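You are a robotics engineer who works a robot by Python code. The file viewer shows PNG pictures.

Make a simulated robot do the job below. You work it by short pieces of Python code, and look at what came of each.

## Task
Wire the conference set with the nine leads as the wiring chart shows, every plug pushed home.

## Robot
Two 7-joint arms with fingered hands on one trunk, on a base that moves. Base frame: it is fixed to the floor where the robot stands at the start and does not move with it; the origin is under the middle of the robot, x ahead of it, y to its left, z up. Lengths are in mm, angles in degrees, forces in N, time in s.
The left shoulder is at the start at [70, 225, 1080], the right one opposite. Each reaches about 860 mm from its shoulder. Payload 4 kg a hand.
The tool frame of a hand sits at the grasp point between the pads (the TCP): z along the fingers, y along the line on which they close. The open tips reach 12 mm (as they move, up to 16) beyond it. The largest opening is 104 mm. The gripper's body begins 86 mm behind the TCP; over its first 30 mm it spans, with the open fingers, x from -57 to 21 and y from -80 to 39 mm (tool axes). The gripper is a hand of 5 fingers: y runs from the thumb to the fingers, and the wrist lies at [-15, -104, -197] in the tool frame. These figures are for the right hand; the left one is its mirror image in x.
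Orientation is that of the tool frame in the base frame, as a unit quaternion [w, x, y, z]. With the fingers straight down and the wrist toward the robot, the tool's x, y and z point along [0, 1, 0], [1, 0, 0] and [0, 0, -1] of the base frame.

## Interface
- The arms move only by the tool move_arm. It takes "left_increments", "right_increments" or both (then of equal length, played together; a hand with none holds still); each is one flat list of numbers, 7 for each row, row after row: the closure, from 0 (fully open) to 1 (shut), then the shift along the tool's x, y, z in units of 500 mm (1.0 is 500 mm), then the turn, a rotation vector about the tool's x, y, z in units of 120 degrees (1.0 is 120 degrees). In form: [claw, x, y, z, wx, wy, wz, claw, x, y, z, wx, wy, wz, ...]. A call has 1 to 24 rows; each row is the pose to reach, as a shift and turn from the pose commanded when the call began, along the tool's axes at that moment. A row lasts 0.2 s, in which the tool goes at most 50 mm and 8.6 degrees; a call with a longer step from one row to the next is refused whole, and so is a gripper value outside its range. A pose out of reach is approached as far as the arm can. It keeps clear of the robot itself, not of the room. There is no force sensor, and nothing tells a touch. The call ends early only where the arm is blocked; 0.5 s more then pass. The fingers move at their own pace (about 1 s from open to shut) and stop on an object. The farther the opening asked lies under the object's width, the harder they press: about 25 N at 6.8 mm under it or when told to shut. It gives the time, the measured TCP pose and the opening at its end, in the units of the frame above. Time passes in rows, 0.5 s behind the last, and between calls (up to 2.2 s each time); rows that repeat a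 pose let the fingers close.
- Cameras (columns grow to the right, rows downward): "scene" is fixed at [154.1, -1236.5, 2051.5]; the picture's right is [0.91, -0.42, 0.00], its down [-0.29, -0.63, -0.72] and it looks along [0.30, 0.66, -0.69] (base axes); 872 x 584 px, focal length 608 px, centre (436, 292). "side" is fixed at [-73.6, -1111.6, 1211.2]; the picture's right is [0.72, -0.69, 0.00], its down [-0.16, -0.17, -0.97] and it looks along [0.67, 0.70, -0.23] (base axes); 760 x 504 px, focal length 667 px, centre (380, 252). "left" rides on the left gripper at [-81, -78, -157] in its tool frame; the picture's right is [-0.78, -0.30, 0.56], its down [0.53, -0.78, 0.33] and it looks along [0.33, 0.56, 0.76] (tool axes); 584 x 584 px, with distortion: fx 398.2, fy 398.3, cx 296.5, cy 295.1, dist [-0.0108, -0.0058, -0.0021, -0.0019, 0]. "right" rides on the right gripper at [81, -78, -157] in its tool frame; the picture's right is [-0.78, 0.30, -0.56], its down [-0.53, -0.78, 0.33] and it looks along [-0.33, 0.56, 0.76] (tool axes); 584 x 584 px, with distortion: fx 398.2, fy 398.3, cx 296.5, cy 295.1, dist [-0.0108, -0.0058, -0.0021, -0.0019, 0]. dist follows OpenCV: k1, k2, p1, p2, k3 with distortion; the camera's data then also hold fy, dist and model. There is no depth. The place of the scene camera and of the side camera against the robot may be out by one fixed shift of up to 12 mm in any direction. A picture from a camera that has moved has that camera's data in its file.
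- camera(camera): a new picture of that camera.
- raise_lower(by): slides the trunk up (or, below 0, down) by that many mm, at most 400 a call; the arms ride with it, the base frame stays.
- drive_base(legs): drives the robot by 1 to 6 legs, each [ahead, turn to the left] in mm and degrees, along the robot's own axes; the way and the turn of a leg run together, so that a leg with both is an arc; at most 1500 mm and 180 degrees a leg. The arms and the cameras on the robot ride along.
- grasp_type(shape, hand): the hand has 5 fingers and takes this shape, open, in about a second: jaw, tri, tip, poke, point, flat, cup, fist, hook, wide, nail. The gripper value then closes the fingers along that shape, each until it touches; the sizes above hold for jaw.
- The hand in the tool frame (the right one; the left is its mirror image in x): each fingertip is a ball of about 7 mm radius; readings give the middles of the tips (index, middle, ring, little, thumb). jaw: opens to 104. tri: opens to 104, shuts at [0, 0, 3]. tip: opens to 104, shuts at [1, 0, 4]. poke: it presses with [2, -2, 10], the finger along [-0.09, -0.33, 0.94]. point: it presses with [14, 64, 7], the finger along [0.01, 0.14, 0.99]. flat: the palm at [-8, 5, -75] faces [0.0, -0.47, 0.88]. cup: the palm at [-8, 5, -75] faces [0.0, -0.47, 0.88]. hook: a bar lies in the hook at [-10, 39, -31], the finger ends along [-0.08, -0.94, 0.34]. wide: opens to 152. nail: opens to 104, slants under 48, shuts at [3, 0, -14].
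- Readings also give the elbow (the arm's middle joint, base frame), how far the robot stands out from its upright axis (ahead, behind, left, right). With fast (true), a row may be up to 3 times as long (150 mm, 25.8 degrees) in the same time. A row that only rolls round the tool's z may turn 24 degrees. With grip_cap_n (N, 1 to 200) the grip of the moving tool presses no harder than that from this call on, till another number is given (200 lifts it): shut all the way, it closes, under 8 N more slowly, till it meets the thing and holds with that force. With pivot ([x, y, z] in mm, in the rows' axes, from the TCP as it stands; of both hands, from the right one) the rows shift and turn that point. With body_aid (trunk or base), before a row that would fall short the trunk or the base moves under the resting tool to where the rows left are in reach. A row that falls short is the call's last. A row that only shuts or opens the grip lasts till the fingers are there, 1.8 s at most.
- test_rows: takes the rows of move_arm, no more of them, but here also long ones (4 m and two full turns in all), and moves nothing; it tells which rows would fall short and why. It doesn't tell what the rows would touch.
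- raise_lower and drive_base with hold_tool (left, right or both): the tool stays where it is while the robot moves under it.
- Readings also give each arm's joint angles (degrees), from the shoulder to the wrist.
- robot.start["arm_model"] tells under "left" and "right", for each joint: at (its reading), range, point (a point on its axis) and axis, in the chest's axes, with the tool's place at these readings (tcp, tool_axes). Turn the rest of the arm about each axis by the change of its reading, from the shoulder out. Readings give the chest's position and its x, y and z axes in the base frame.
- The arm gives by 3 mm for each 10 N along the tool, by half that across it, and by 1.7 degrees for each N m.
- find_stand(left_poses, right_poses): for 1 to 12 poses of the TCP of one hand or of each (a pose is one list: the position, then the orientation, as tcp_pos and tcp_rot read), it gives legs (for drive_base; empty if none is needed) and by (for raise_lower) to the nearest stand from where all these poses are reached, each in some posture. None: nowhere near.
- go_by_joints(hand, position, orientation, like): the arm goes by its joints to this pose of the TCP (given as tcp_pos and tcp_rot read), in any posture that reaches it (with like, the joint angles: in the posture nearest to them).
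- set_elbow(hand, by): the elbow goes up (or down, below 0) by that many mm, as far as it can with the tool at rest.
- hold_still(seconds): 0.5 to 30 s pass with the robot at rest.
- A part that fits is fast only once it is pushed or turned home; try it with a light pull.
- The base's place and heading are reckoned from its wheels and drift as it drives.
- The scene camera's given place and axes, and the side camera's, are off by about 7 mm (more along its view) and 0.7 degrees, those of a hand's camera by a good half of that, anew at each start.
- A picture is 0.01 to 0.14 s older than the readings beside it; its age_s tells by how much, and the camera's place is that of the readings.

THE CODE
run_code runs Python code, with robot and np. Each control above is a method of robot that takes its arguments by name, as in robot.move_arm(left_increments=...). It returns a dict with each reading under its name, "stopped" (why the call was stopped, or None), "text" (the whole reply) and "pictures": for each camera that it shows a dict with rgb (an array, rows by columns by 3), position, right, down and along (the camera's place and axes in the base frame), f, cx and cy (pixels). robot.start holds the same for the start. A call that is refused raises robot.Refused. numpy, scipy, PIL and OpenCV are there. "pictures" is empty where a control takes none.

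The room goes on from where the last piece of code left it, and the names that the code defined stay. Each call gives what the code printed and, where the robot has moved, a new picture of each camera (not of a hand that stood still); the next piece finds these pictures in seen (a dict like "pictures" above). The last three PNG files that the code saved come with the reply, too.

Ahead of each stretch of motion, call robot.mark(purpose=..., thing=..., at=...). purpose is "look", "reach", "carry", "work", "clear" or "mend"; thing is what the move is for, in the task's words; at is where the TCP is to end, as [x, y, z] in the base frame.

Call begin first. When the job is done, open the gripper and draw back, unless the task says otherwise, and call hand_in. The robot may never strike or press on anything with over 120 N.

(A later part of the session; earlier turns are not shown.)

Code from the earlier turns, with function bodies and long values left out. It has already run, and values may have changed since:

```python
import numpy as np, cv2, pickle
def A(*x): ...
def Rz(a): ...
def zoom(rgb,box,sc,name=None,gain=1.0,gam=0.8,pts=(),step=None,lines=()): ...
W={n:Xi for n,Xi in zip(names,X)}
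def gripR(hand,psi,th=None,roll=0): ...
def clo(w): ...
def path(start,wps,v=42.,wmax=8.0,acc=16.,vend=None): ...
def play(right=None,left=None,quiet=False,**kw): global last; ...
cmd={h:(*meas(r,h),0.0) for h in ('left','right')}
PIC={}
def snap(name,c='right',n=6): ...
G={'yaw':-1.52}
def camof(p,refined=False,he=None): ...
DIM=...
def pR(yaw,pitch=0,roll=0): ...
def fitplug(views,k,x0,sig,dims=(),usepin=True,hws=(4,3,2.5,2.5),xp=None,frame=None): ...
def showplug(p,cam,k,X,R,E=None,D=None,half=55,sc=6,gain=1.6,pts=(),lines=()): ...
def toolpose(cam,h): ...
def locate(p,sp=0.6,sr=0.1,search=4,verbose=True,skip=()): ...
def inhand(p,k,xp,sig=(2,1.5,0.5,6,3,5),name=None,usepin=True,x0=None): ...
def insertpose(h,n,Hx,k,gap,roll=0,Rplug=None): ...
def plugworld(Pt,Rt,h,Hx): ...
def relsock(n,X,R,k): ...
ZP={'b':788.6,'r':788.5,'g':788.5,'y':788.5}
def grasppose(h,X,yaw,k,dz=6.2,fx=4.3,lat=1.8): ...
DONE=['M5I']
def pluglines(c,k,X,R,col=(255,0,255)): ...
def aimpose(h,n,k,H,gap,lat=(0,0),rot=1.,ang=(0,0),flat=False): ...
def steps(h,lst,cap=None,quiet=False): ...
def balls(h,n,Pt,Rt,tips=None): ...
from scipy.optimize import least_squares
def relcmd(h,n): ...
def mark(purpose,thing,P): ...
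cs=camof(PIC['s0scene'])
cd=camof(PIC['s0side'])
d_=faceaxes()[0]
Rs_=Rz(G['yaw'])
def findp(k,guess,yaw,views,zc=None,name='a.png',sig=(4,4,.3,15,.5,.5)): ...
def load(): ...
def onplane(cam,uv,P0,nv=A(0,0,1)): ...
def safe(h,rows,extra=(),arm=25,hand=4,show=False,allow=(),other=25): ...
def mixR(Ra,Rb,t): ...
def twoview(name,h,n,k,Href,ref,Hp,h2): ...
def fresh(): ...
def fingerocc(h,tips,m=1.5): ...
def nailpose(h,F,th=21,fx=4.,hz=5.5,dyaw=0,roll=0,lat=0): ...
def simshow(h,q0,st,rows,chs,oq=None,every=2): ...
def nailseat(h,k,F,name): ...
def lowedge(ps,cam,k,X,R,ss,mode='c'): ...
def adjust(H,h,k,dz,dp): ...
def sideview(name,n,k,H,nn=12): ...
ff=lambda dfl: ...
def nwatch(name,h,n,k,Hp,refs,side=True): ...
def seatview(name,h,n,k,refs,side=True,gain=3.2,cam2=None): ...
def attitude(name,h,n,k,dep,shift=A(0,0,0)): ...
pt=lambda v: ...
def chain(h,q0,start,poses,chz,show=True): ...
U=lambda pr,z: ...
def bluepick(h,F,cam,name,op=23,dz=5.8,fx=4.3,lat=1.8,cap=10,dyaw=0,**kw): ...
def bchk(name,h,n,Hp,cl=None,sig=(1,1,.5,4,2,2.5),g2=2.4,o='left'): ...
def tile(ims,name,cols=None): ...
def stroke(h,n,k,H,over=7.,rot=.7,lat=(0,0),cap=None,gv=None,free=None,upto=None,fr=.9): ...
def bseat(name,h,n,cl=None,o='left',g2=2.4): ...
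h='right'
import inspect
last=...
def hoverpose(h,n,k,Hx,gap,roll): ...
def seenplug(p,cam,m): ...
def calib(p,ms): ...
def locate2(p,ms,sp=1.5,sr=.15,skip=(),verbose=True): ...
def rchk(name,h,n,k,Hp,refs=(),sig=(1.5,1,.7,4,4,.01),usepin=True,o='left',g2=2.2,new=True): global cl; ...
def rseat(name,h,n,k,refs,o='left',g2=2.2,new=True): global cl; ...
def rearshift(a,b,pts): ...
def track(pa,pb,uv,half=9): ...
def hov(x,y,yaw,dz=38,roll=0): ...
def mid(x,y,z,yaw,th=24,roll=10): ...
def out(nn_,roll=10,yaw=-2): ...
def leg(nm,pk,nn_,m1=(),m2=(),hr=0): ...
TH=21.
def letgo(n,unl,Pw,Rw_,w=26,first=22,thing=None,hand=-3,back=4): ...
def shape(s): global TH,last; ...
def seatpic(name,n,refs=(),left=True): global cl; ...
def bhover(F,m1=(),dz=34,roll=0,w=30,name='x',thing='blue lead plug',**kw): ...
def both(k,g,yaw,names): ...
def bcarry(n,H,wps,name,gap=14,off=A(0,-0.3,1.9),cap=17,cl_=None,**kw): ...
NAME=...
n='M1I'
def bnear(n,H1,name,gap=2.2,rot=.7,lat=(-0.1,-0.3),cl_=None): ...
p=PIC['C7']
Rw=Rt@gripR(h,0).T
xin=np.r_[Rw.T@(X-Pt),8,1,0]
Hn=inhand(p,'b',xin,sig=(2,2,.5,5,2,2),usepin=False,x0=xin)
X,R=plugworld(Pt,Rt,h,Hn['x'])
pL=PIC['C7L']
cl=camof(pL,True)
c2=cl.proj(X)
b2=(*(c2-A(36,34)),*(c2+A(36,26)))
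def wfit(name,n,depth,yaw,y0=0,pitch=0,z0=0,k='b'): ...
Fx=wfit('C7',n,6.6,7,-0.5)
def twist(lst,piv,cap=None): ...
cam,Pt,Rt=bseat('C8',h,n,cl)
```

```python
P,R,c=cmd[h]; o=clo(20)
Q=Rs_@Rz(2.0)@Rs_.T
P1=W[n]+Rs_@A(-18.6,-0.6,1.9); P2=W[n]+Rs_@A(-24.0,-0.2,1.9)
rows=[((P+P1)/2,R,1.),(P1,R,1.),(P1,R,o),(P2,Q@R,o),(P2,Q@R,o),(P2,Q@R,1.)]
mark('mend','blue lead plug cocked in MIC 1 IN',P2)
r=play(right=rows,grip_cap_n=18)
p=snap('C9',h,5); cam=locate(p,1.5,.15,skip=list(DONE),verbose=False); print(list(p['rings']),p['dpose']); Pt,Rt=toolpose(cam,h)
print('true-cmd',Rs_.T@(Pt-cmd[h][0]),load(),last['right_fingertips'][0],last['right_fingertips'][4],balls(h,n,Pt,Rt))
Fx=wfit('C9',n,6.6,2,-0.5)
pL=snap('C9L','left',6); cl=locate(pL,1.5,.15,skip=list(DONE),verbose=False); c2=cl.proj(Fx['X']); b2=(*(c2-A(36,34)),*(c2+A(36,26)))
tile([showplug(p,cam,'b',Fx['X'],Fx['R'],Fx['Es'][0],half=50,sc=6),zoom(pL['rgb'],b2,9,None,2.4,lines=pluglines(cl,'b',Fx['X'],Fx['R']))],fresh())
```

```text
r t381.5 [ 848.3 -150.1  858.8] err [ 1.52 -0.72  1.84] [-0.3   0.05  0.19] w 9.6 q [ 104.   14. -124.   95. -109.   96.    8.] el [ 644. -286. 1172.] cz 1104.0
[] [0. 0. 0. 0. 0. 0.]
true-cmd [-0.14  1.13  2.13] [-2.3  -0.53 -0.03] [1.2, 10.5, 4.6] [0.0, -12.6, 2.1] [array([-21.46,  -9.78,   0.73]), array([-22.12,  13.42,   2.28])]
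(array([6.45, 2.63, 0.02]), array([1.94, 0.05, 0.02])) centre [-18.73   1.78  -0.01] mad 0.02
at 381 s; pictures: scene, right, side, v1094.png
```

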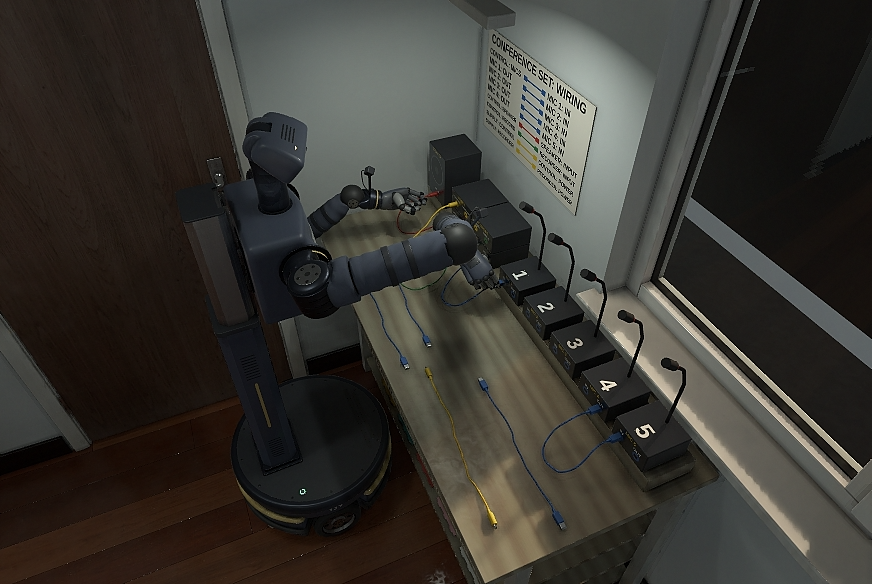

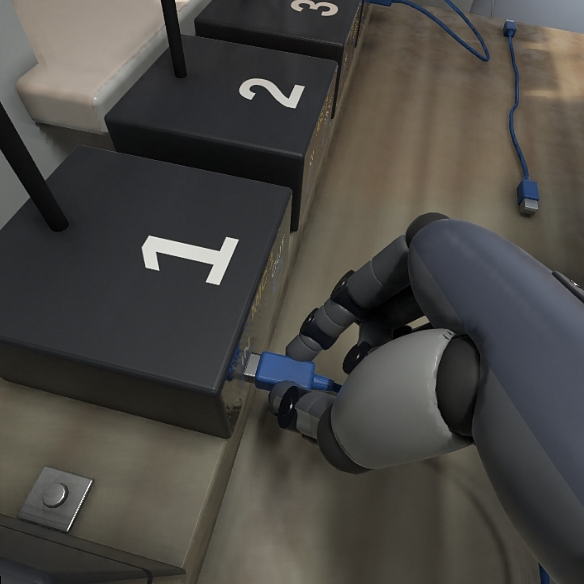

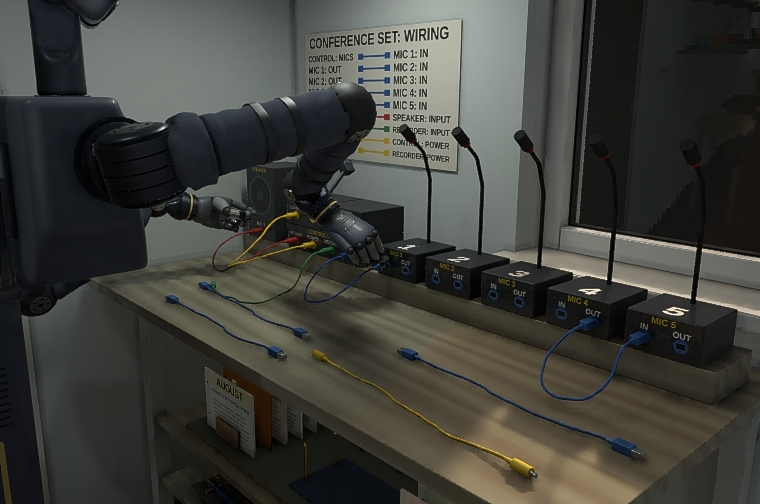

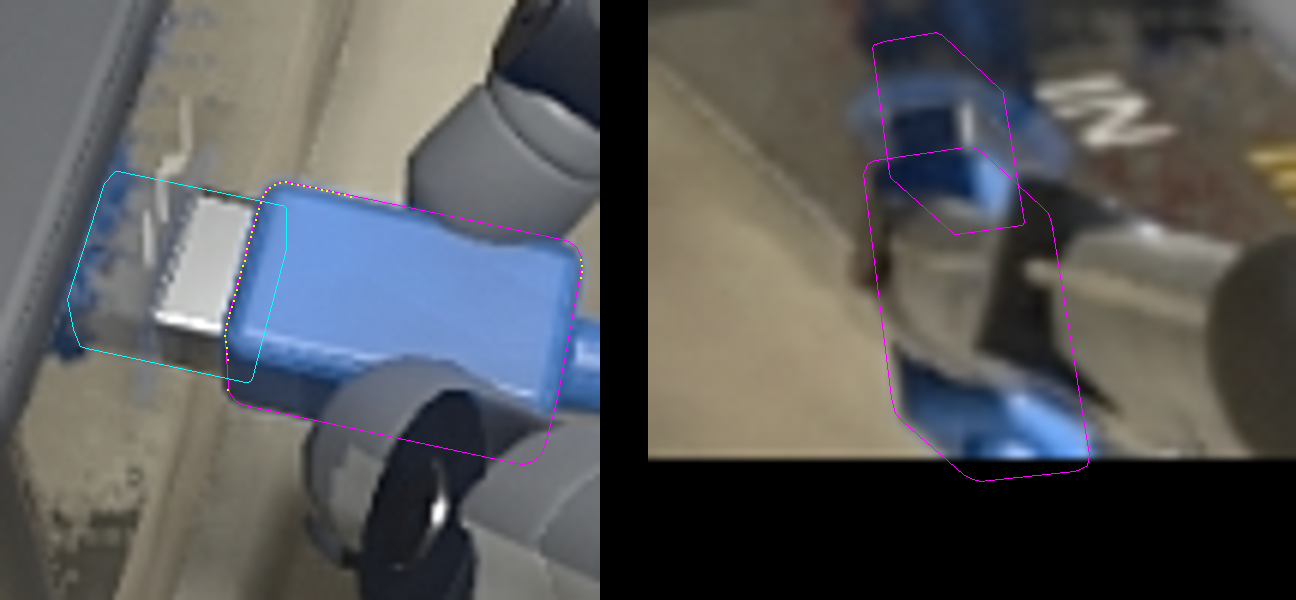

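```python
mark('work','blue lead plug into '+NAME[n],cmd[h][0]+d_*6)
U0=relcmd(h,n)+A(6,1,0)
r=twist([(0.5,1.4,0,-3),(4.0,1.7,-0.2,-3),(7.5,1.8,-0.5,-3),(11,1.8,-0.9,-3)],cmd[h][0]+d_*2,cap=22)
cam,Pt,Rt=bseat('C10',h,n,cl); print(last['right_fingertips'][0],last['right_fingertips'][4],'U0',U0)
```

```text
r t382.8 [ 854.6 -149.6  860.1] err [-3.24 -1.81  4.04] [-0.16  0.25 -0.12] w 8.8 q [ 103.   12. -123.   90. -107.   97.    8.] el [ 648. -278. 1168.] cz 1104.0
  true-cmd [-4.76 -0.46  4.18] cmd [-13.    1.7   1. ] load [-1.15 -8.55 -1.18] pinch [-16.82   0.74   2.74] [] [ 103.   12. -123.   90. -107.   97.    8.]
[0.6, 11.8, 4.0] [-1.5, -11.0, 1.2] U0 [-18.    0.8   1.9]
at 383 s; pictures: scene, right, side, v1095.png
```

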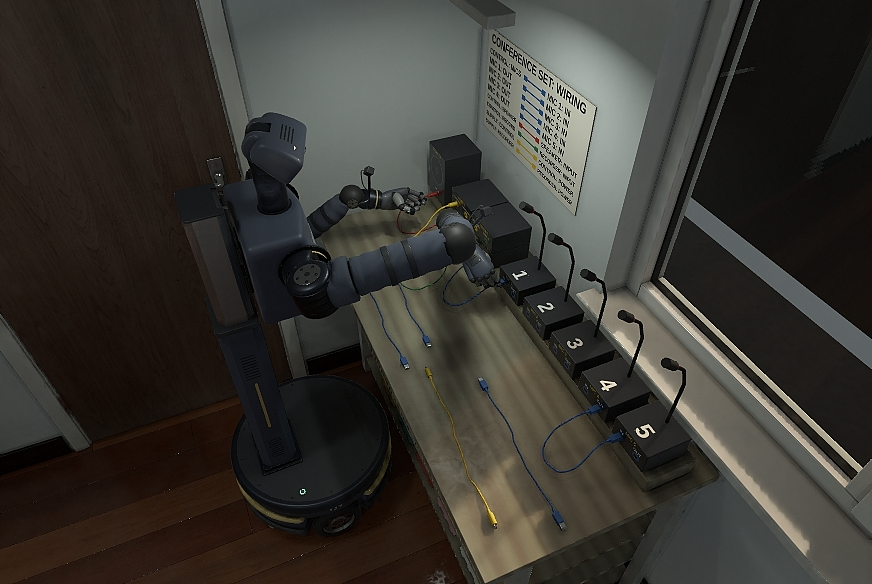

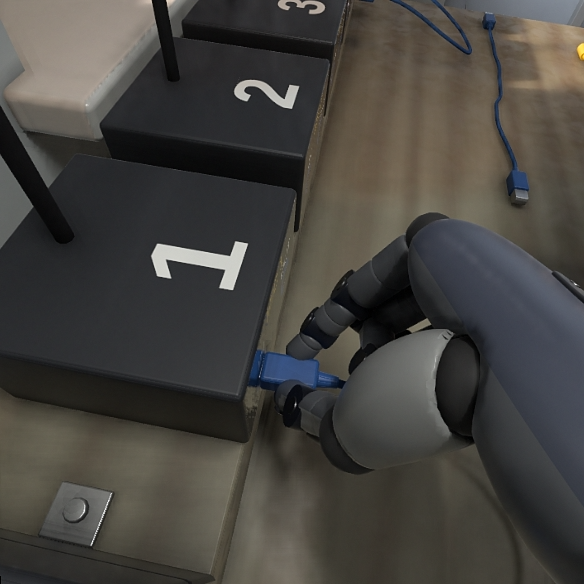

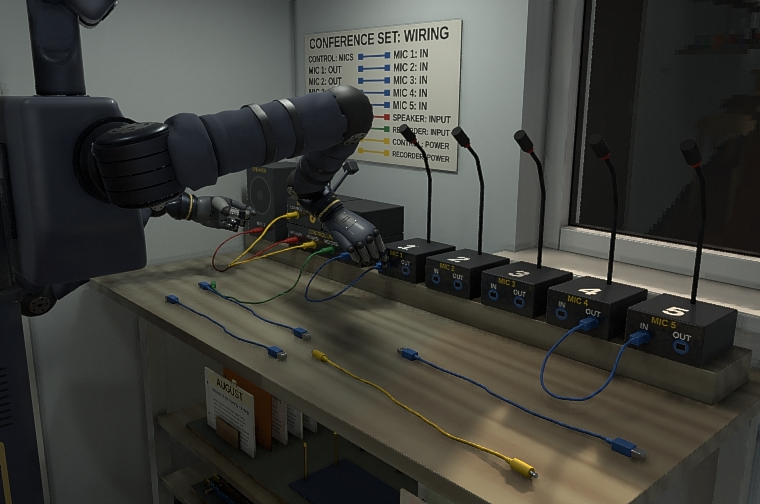

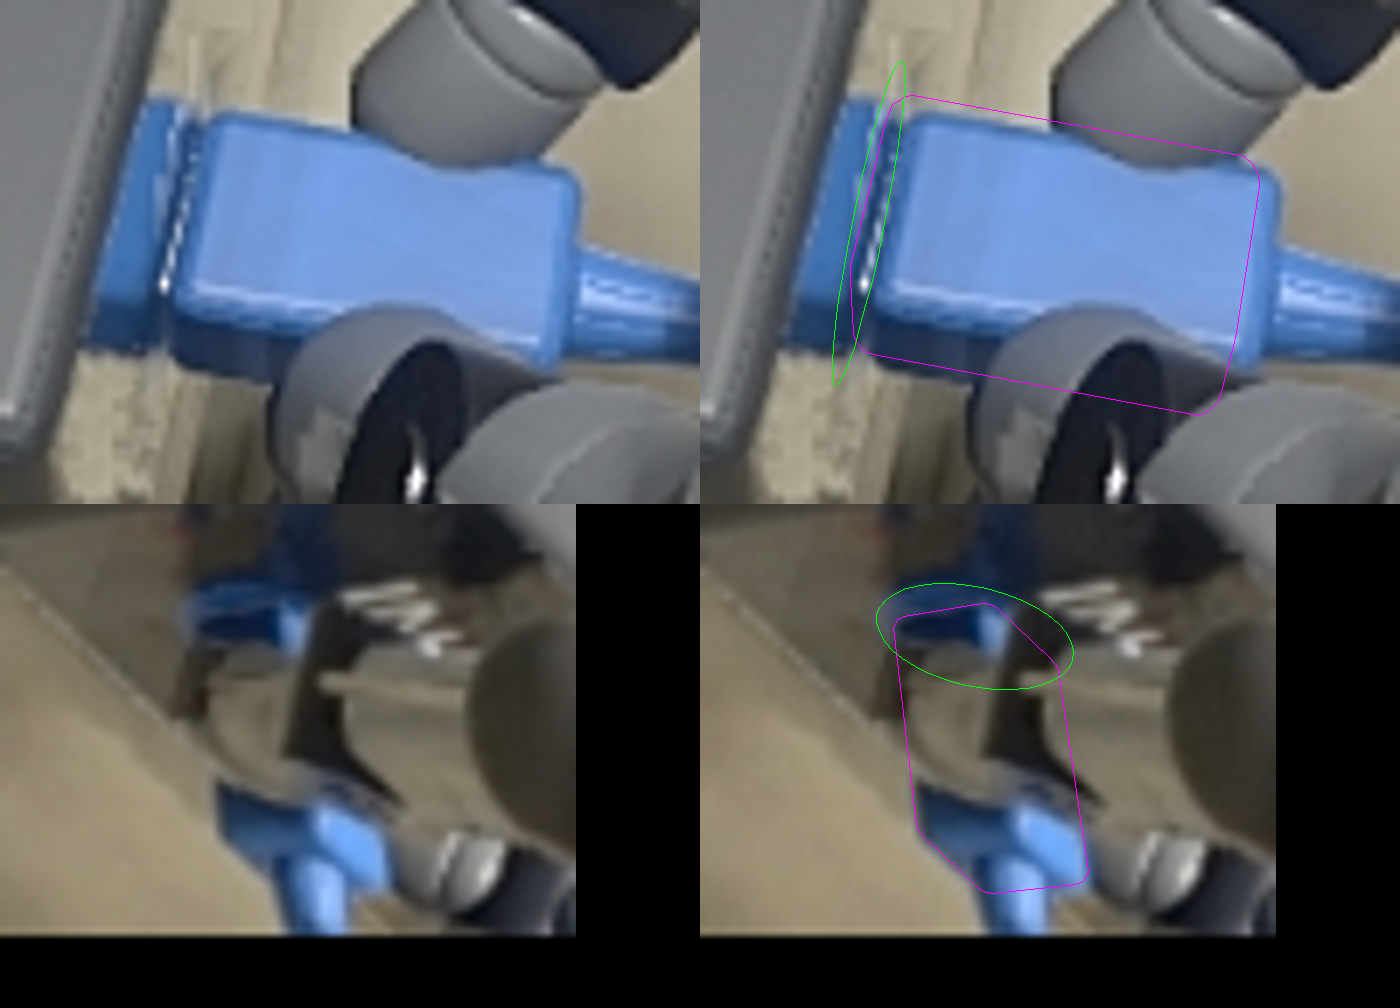

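```python
r=steps(h,[(1.5,0.1,-0.3),(3.0,0.2,-0.6)],cap=24)
cam,Pt,Rt=bseat('C11',h,n,cl); print(last['right_fingertips'][0],last['right_fingertips'][4])
```

```text
r t383.6 [ 855.1 -149.3  860.1] err [-5.74 -1.63  4.64] [-0.16  0.25 -0.12] w 8.8 q [ 103.   12. -123.   90. -107.   96.    7.] el [ 648. -277. 1165.] cz 1104.3
  true-cmd [-5.91 -0.12  4.92] cmd [-10.    1.9   0.4] load [ -1.73 -14.85  -0.03] pinch [-14.98   1.26   2.87] [] [ 103.   12. -123.   90. -107.   96.    7.]
[0.6, 11.8, 4.0] [-1.5, -11.0, 1.2]
at 384 s; pictures: scene, side, v1096.png
```

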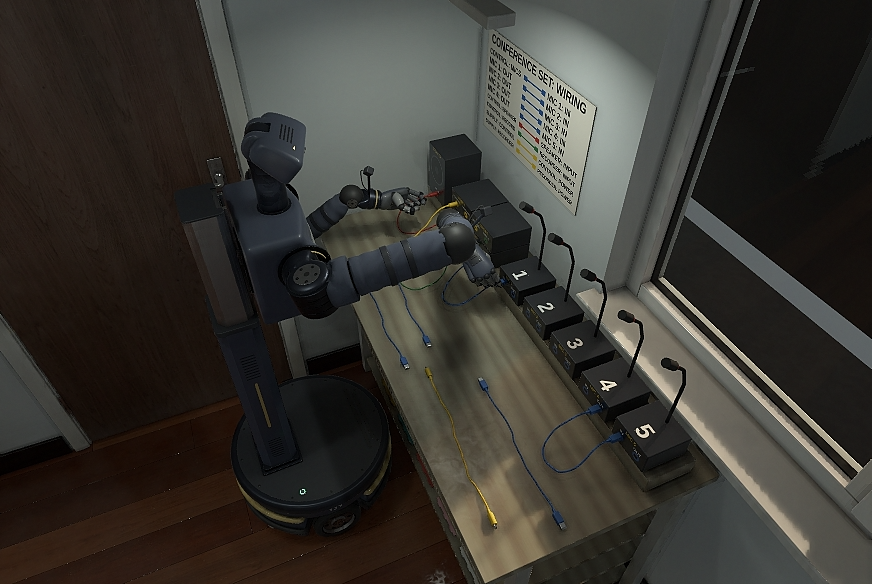

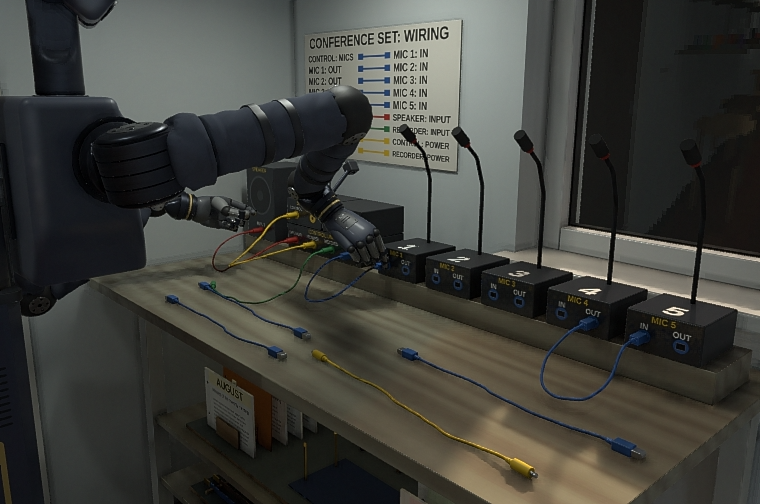

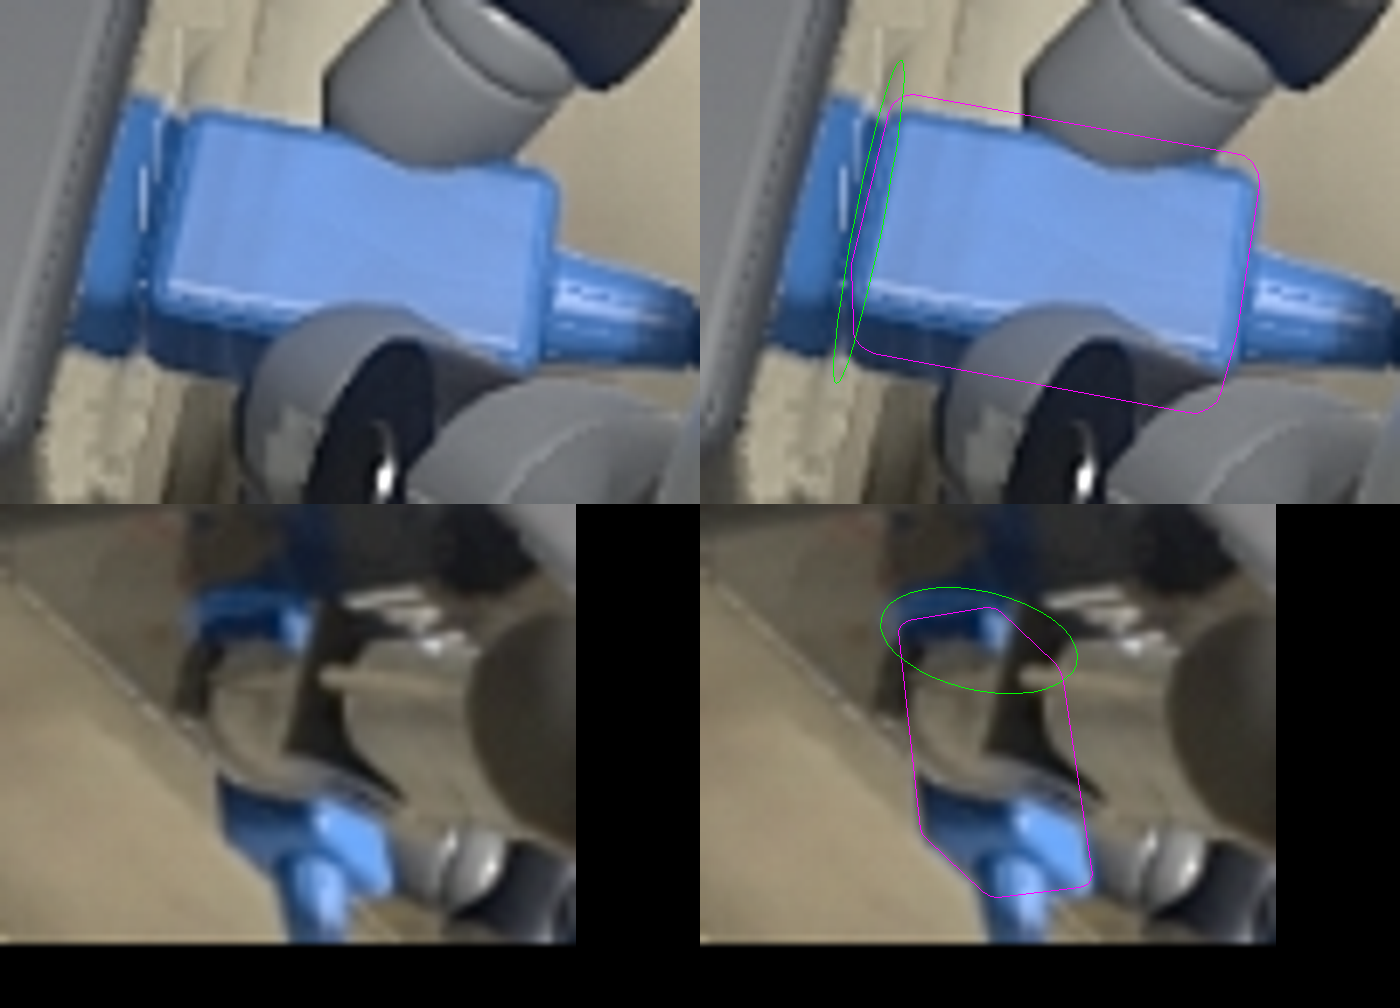

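```python
DONE.append('M1I')
def relrows(n,unl,o,first=22,back=4):
    P,R,c=cmd[h]; P1=W[n]+Rs_@np.array(unl); return [((P+P1)/2,R,c),(P1,R,c),(P1,R,o)],(P1,R,o),(P1-R[:,2]*first+A(-back,0,0),R,o)
def go_next(n,unl,F0,k,m1,name,dz=34,roll=0,w=28,thing='blue lead plug',hand=-3,dry=False,**kw):
    """let go of the plug in n and flow on to a hover over the plug F0=(x,y,yaw)"""
    o=clo(w); pre,st,w1=relrows(n,unl,o)
    Fd=dict(X=A(F0[0],F0[1],ZP[k]),x=A(0,0,0,F0[2]))
    Pg,Rg=grasppose(h,Fd['X'],F0[2],'b',5.5,3.6,1.8) if k=='b' else nailpose(h,Fd)
    Ph=Pg+Rz(F0[2])@A(-4,0,0)+A(0,0,dz)
    body=path(st,[w1]+[(a,b,o) for a,b in m1]+[(Ph,gripR(h,F0[2],TH,roll),o)],v=40,acc=14)
    if not safe(h,pre+body,extra=[(Pg,Rg,o)],allow=('table',),hand=hand,**kw) or dry: return None
    rows=pre+body
    if len(rows)>24:
        k0=len(pre)+4; mark('clear','plug in '+NAME[n],rows[k0-1][0]); play(right=rows[:k0]); mark('reach',thing,Ph); play(right=rows[k0:])
    else:
        mark('reach',thing+', after letting go of the plug in '+NAME[n],Ph); play(right=rows)
    p=snap(name,h,5); cam=locate2(p,[]); occ=fingerocc(h,np.array(last[h+'_fingertips']))
    return findp(k,A(F0[0],F0[1]),F0[2],[(p,cam,occ)],name=fresh()),cam,p
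res=go_next(n,(-16.5,1.2,2.4),(600,-205,-94),'b',[mid(775,-168,903,-20,27,8),mid(670,-195,875,-62,28,8)],'D1',roll=3)
if res:
    F,cam,p=res
    pL=snap('D1L','left',6); cl=locate(pL,1.5,.15,skip=list(DONE),verbose=False); X=W[n]-d_*12.7; c2=cl.proj(X); zoom(pL['rgb'],(*(c2-A(36,34)),*(c2+A(36,26))),9,fresh(),2.2,lines=pluglines(cl,'b',X,Rs_)[:1])
```

```text
18 rows; err 0.0 margin 9 end 18 step 9 q [  96.   27. -118.  106.  -61.   98.   89.] elbow [ 628. -357. 1126.] {('table', 'hand'): 1, ('mics', 'hand'): 1, ('plinth', 'hand'): 15, ('stack', 'hand'): 39} other None | every row is in reach 
r t388.4 [ 600.9 -199.3  829.7] err [ 2.17 -2.01  1.7 ] [-0.2  -0.06  0.07] w 27.9 q [  99.   25. -122.  106.  -59.   95.   88.] el [ 631. -349. 1140.] cz 1104.1
plug [ 602.53 -205.69  788.5   -94.05   -0.01   -0.01] sd [0.13 0.09 0.3  0.64 0.49 0.5 ] mad 0.03
  along 0.25 -> [ 602.53 -205.73  788.5   -94.02   -0.01   -0.01] mad 0.02
at 388 s; pictures: scene, right, side, v1097.png, v1098.png
```

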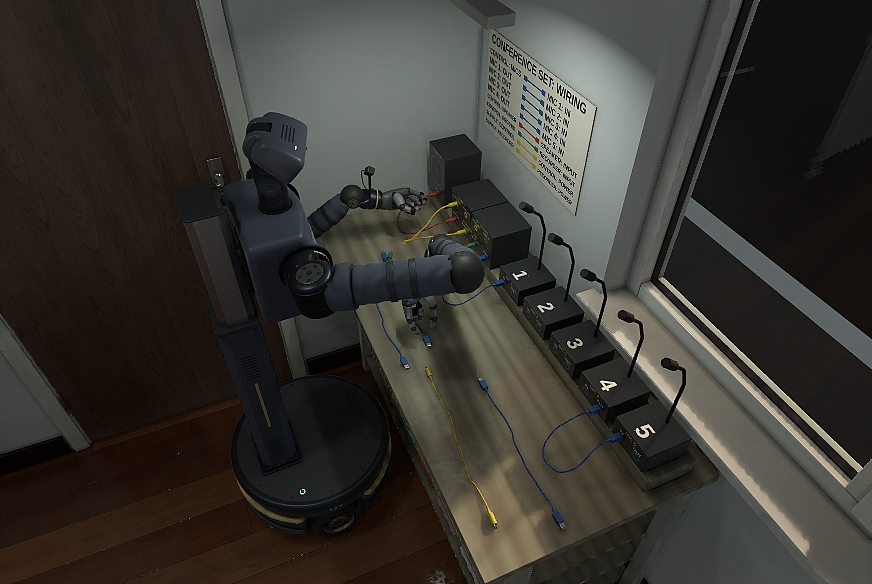

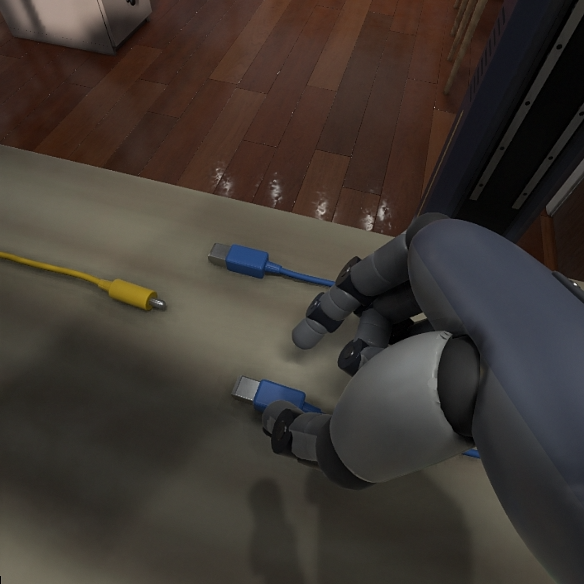

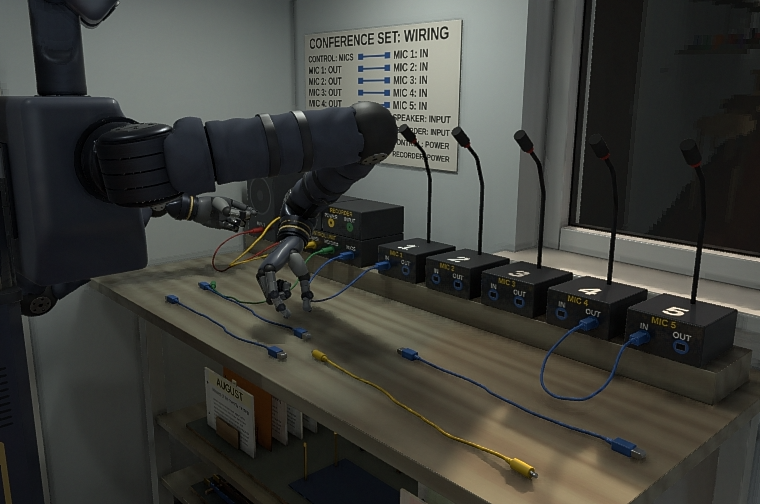

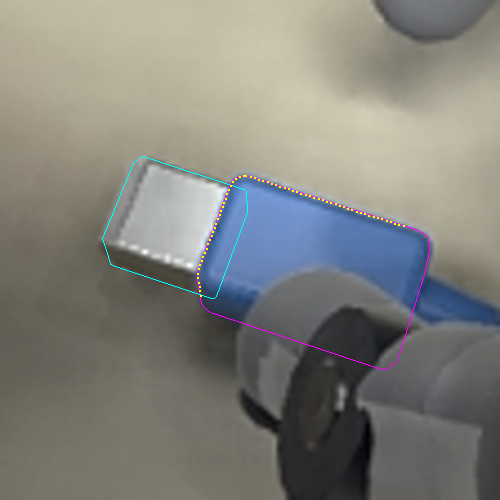

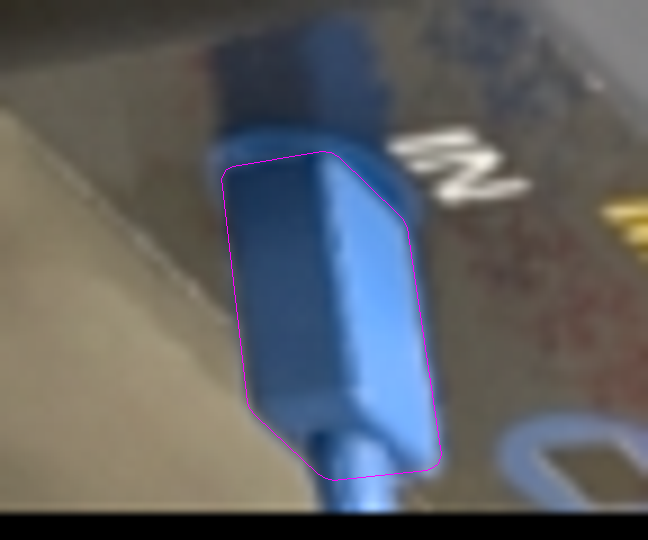

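```python
mark('reach','blue lead plug',grasppose(h,F['X'],F['x'][3],'b')[0])
H=bluepick(h,F,cam,'D2',op=23,dz=4.6,fx=3.8,cap=12)
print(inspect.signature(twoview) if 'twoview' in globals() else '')
def tri2(uvc,uvs):
    f=lambda X:np.r_[cs.proj(X)-np.array(uvc),cd.proj(X)-np.array(uvs)]
    so=least_squares(f,A(700,-100,800)); return np.round(so.x),np.round(so.fun,1)
print(tri2((441,297),(301,294)),tri2((446,305),(308,302)),onplane(cs,A(441,297),A(700,-60,790)))
```

```text
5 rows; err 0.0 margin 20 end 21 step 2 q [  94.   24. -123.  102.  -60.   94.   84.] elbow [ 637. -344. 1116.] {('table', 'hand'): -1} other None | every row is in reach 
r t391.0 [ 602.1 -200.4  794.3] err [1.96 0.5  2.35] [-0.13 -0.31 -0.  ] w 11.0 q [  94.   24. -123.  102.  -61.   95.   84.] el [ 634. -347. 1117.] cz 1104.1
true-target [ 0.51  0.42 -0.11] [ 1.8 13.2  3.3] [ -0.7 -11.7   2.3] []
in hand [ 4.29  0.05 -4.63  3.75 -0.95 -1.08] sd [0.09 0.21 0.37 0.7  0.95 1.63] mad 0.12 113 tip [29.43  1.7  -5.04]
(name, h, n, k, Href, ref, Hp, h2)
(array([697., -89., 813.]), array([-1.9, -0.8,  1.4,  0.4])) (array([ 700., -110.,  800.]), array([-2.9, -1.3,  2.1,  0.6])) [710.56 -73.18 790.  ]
at 391 s; pictures: scene, right, side, v1099.png
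```

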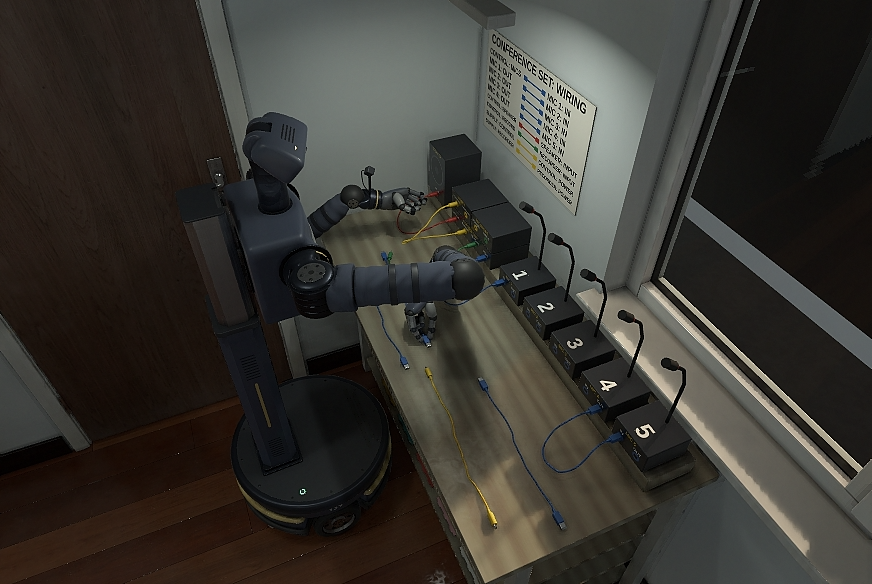

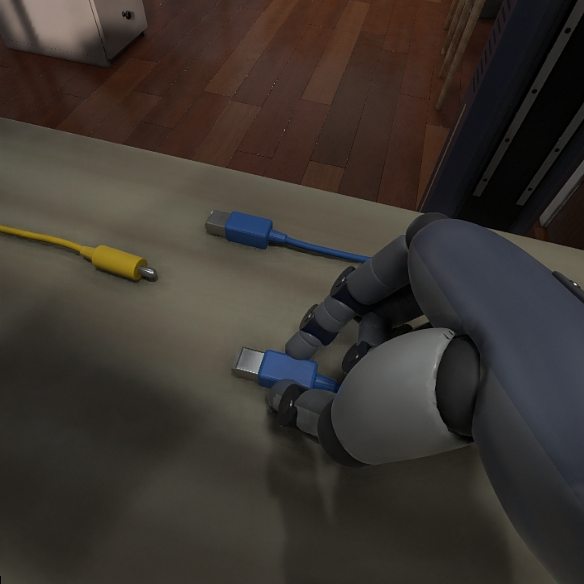

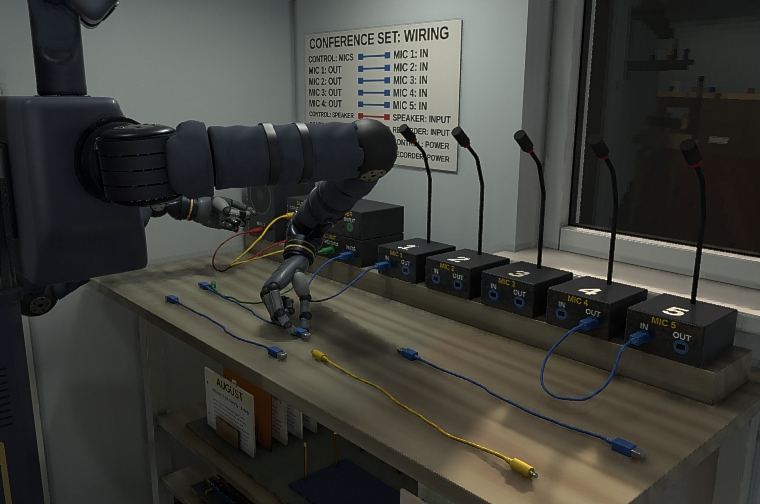

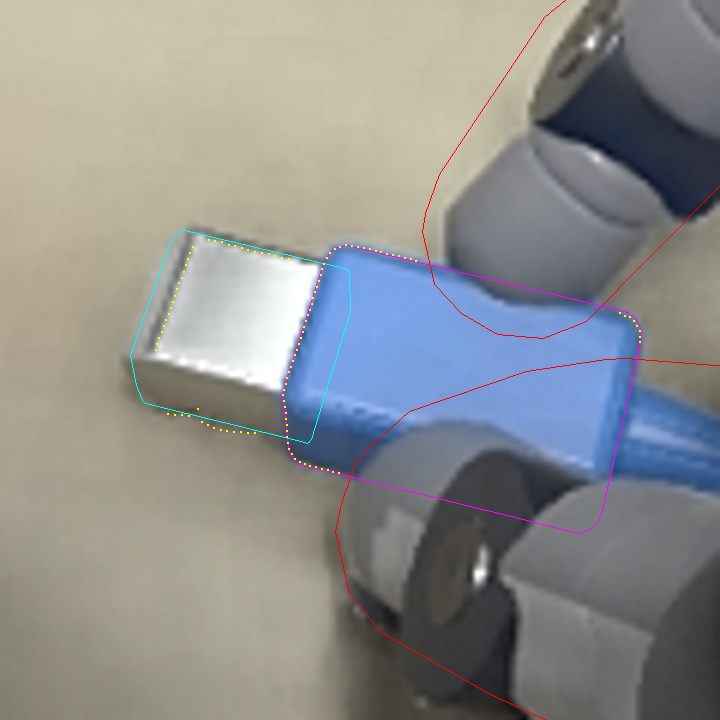

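```python
def bcarry(n,H,wps,name,gap=14,off=A(0.5,0,2.2),cap=17,cl_=None,split=None,**kw):
    Ph,Rh=insertpose(h,n,H['x']+A(.6,0,0,0,0,0)-A(0,0,0,0,H['x'][4]*.7,H['x'][5]*.7),'b',gap); Pc=Ph-Rs_@off; P0,R0,_=cmd[h]
    rows=path(cmd[h],[(P0+A(0,0,16),R0,1.)]+[(a,b,1.) for a,b in wps]+[(Pc,Rh,1.)],v=40,acc=11,vend=4)
    if not safe(h,rows,extra=[(Pc+d_*(gap+12),Rh,1.)],allow=('table',),**kw): return None
    mark('carry','blue lead plug to '+NAME[n],Pc); r=play(right=rows,grip_cap_n=cap)
    Hn=bchk(name,h,n,H['x'],cl_); print(last['right_fingertips'][0],last['right_fingertips'][4]); return Hn
n='M2I'
H1=bcarry(n,H,[mid(606,-290,828,-90,30,3),mid(650,-405,842,-70,30,3),mid(755,-400,856,-38,31,2),mid(808,-320,862,-10,32,0)],'D3')
```

```text
21 rows; err 0.0 margin 11 end 14 step 10 q [ 111.   35. -133.  110. -119.   89.    5.] elbow [ 594. -403. 1190.] {('table', 'hand'): 6, ('mics', 'hand'): 8, ('plinth', 'hand'): 19, ('gooseneck', 'hand'): 34} other None | every row is in reach 
r t395.5 [ 823.7 -288.6  860.3] err [ 1.55 -0.31  2.86] [-0.19 -0.16  0.28] w 10.5 q [ 107.   38. -128.  110. -122.   92.    2.] el [ 590. -417. 1174.] cz 1103.2
in hand [ 4.93  0.   -4.52 -2.5   0.77  0.88] sd [0.12 0.27 0.48 1.01 1.29 1.71] mad 0.08 54 tip [30.1  -1.09 -4.18]
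  true-cmd [ 1.08 -0.42  2.41] load [-1.73  0.05 -0.03] ['M1O', 'M2I', 'M2O', 'M3I'] 
  TIP M2I [-13.54  -3.14   0.75] ang [-6.1   1.    1.17]
[0.8, 11.9, 4.3] [2.5, -10.3, 2.6]
at 396 s; pictures: scene, right, side, v1100.png
```

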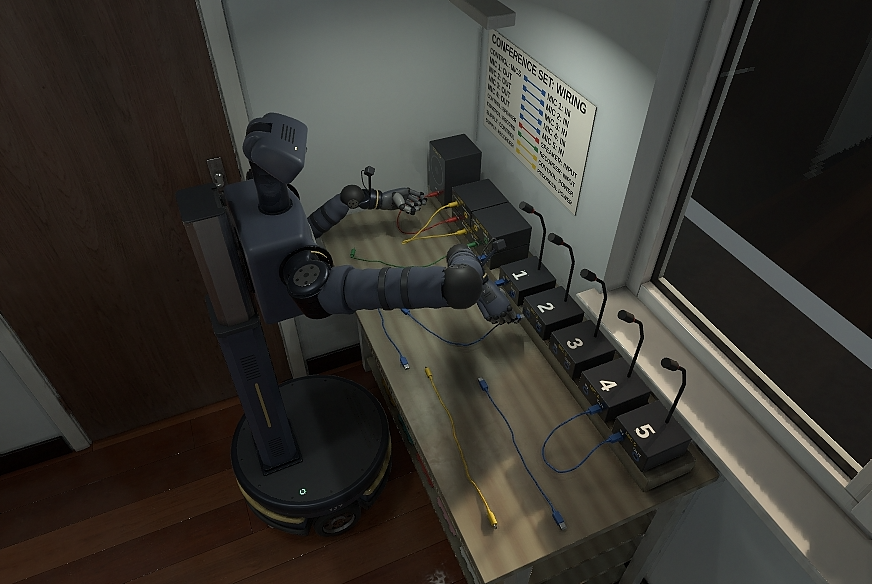

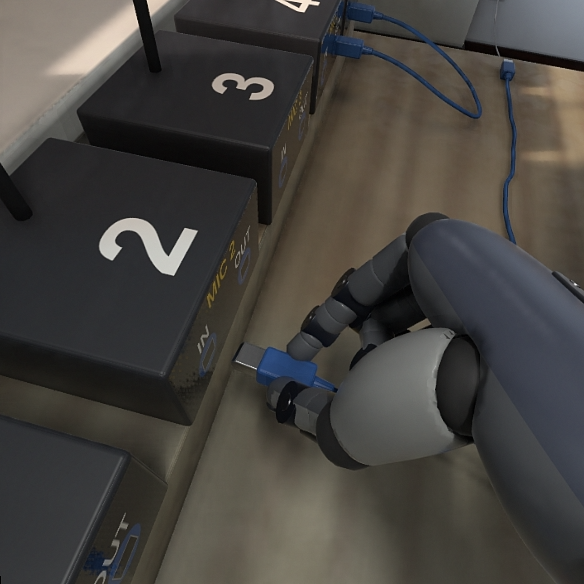

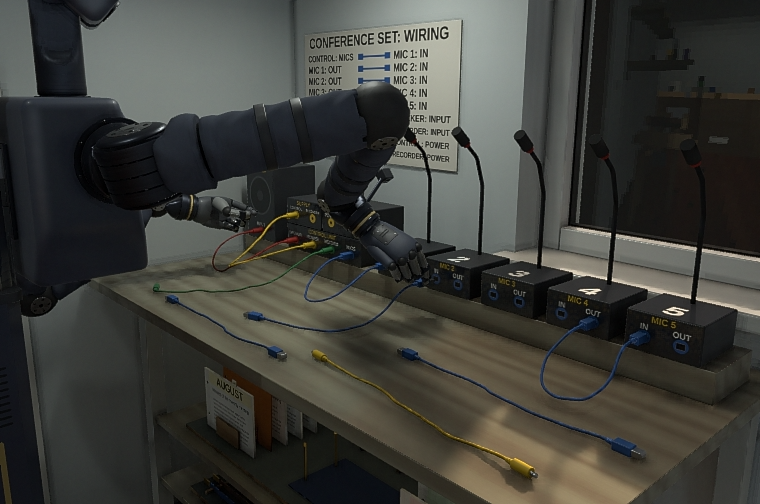

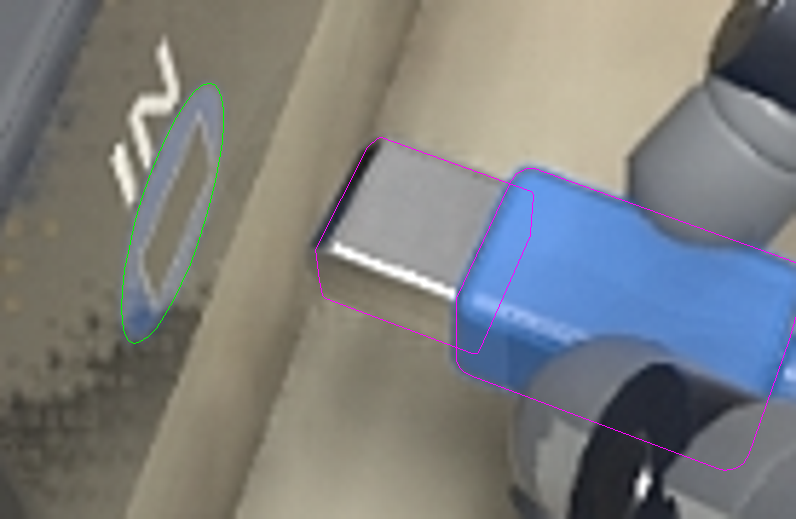

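```python
H2=bnear(n,H1,'D4',rot=.88,gap=2.6)
print('Ga',tri2((353,253),(156,288)),'B3a',onplane(cd,A(254,316),A(600,-60,788)))
```

```text
r t396.6 [ 835.1 -288.5  859.3] err [ 2.09 -0.13  2.45] [-0.2  -0.05  0.4 ] w 10.5 q [ 105.   40. -125.  109. -127.   90.   -5.] el [ 582. -428. 1161.] cz 1107.5
in hand [ 3.83  0.54 -4.75  4.74  0.23 -0.96] sd [0.11 0.23 0.45 0.8  1.19 1.44] mad 0.06 68 tip [28.94  2.62 -4.65]
  true-cmd [ 1.67 -0.26  2.82] load [-2.3  -0.53  0.54] ['M1O', 'M2I', 'M2O'] 
  TIP M2I [-3.29  3.8  -0.33] ang [ 6.64 -0.4  -0.72]
[0.8, 11.9, 4.3] [-1.9, -11.7, 1.0]
Ga (array([542., 230., 788.]), array([-0.5, -0.1,  0.3,  0.1])) B3a [592.99 -72.72 788.  ]
at 397 s; pictures: scene, right, side, v1101.png
```

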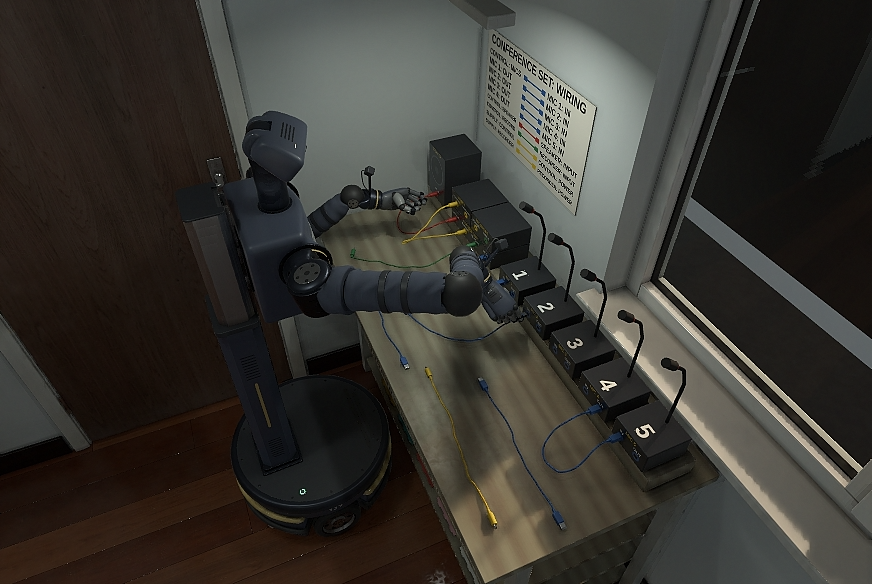

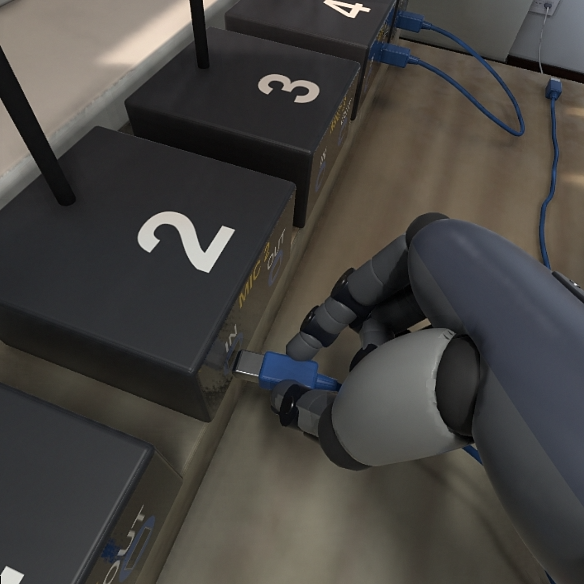

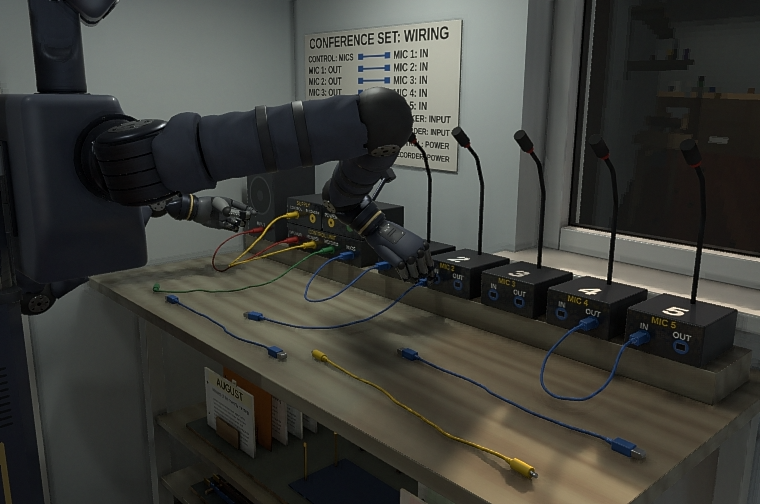

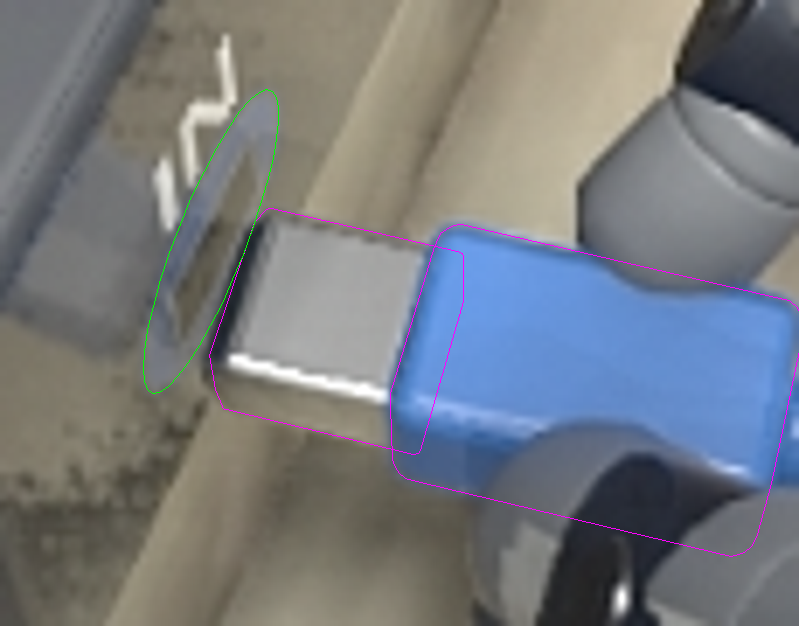

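```python
def bfix(n,H1,name,gap=2.4,rot=.9,lat=(-0.1,-0.3),N=4,cl_=None):
    Pa,Ra,_=aimpose(h,n,'b',H1,gap,lat=lat,rot=rot); P0,R0,_=cmd[h]
    ts=(1-np.cos(np.linspace(0,np.pi,N+1)[1:]))/2
    rows=[(P0+(Pa-P0)*t,mixR(R0,Ra,t),1.) for t in ts]
    mark('carry','blue lead plug to '+NAME[n],Pa); play(right=rows)
    Hn=bchk(name,h,n,H1['x'],cl_); print(last['right_fingertips'][0],last['right_fingertips'][4]); return Hn
H3=bfix(n,H2,'D5',gap=3.0,rot=1.0)
```

```text
r t398.0 [ 835.  -288.7  858.8] err [1.97 0.22 2.12] [-0.27 -0.04  0.11] w 10.3 q [ 103.   38. -124.  106. -123.   94.   -0.] el [ 594. -415. 1157.] cz 1107.4
in hand [ 3.9   0.46 -4.83  5.02  0.41 -1.48] sd [0.1  0.22 0.44 0.79 1.18 1.51] mad 0.06 66 tip [29.01  2.66 -4.64]
  true-cmd [ 1.34 -0.02  2.33] load [-2.3   0.05 -0.03] ['M2I'] 
  TIP M2I [-3.27  0.1  -0.82] ang [ 0.14  0.12 -1.3 ]
[0.8, 11.9, 4.3] [-1.2, -12.3, 3.0]
at 398 s; pictures: scene, right, side, v1102.png
```

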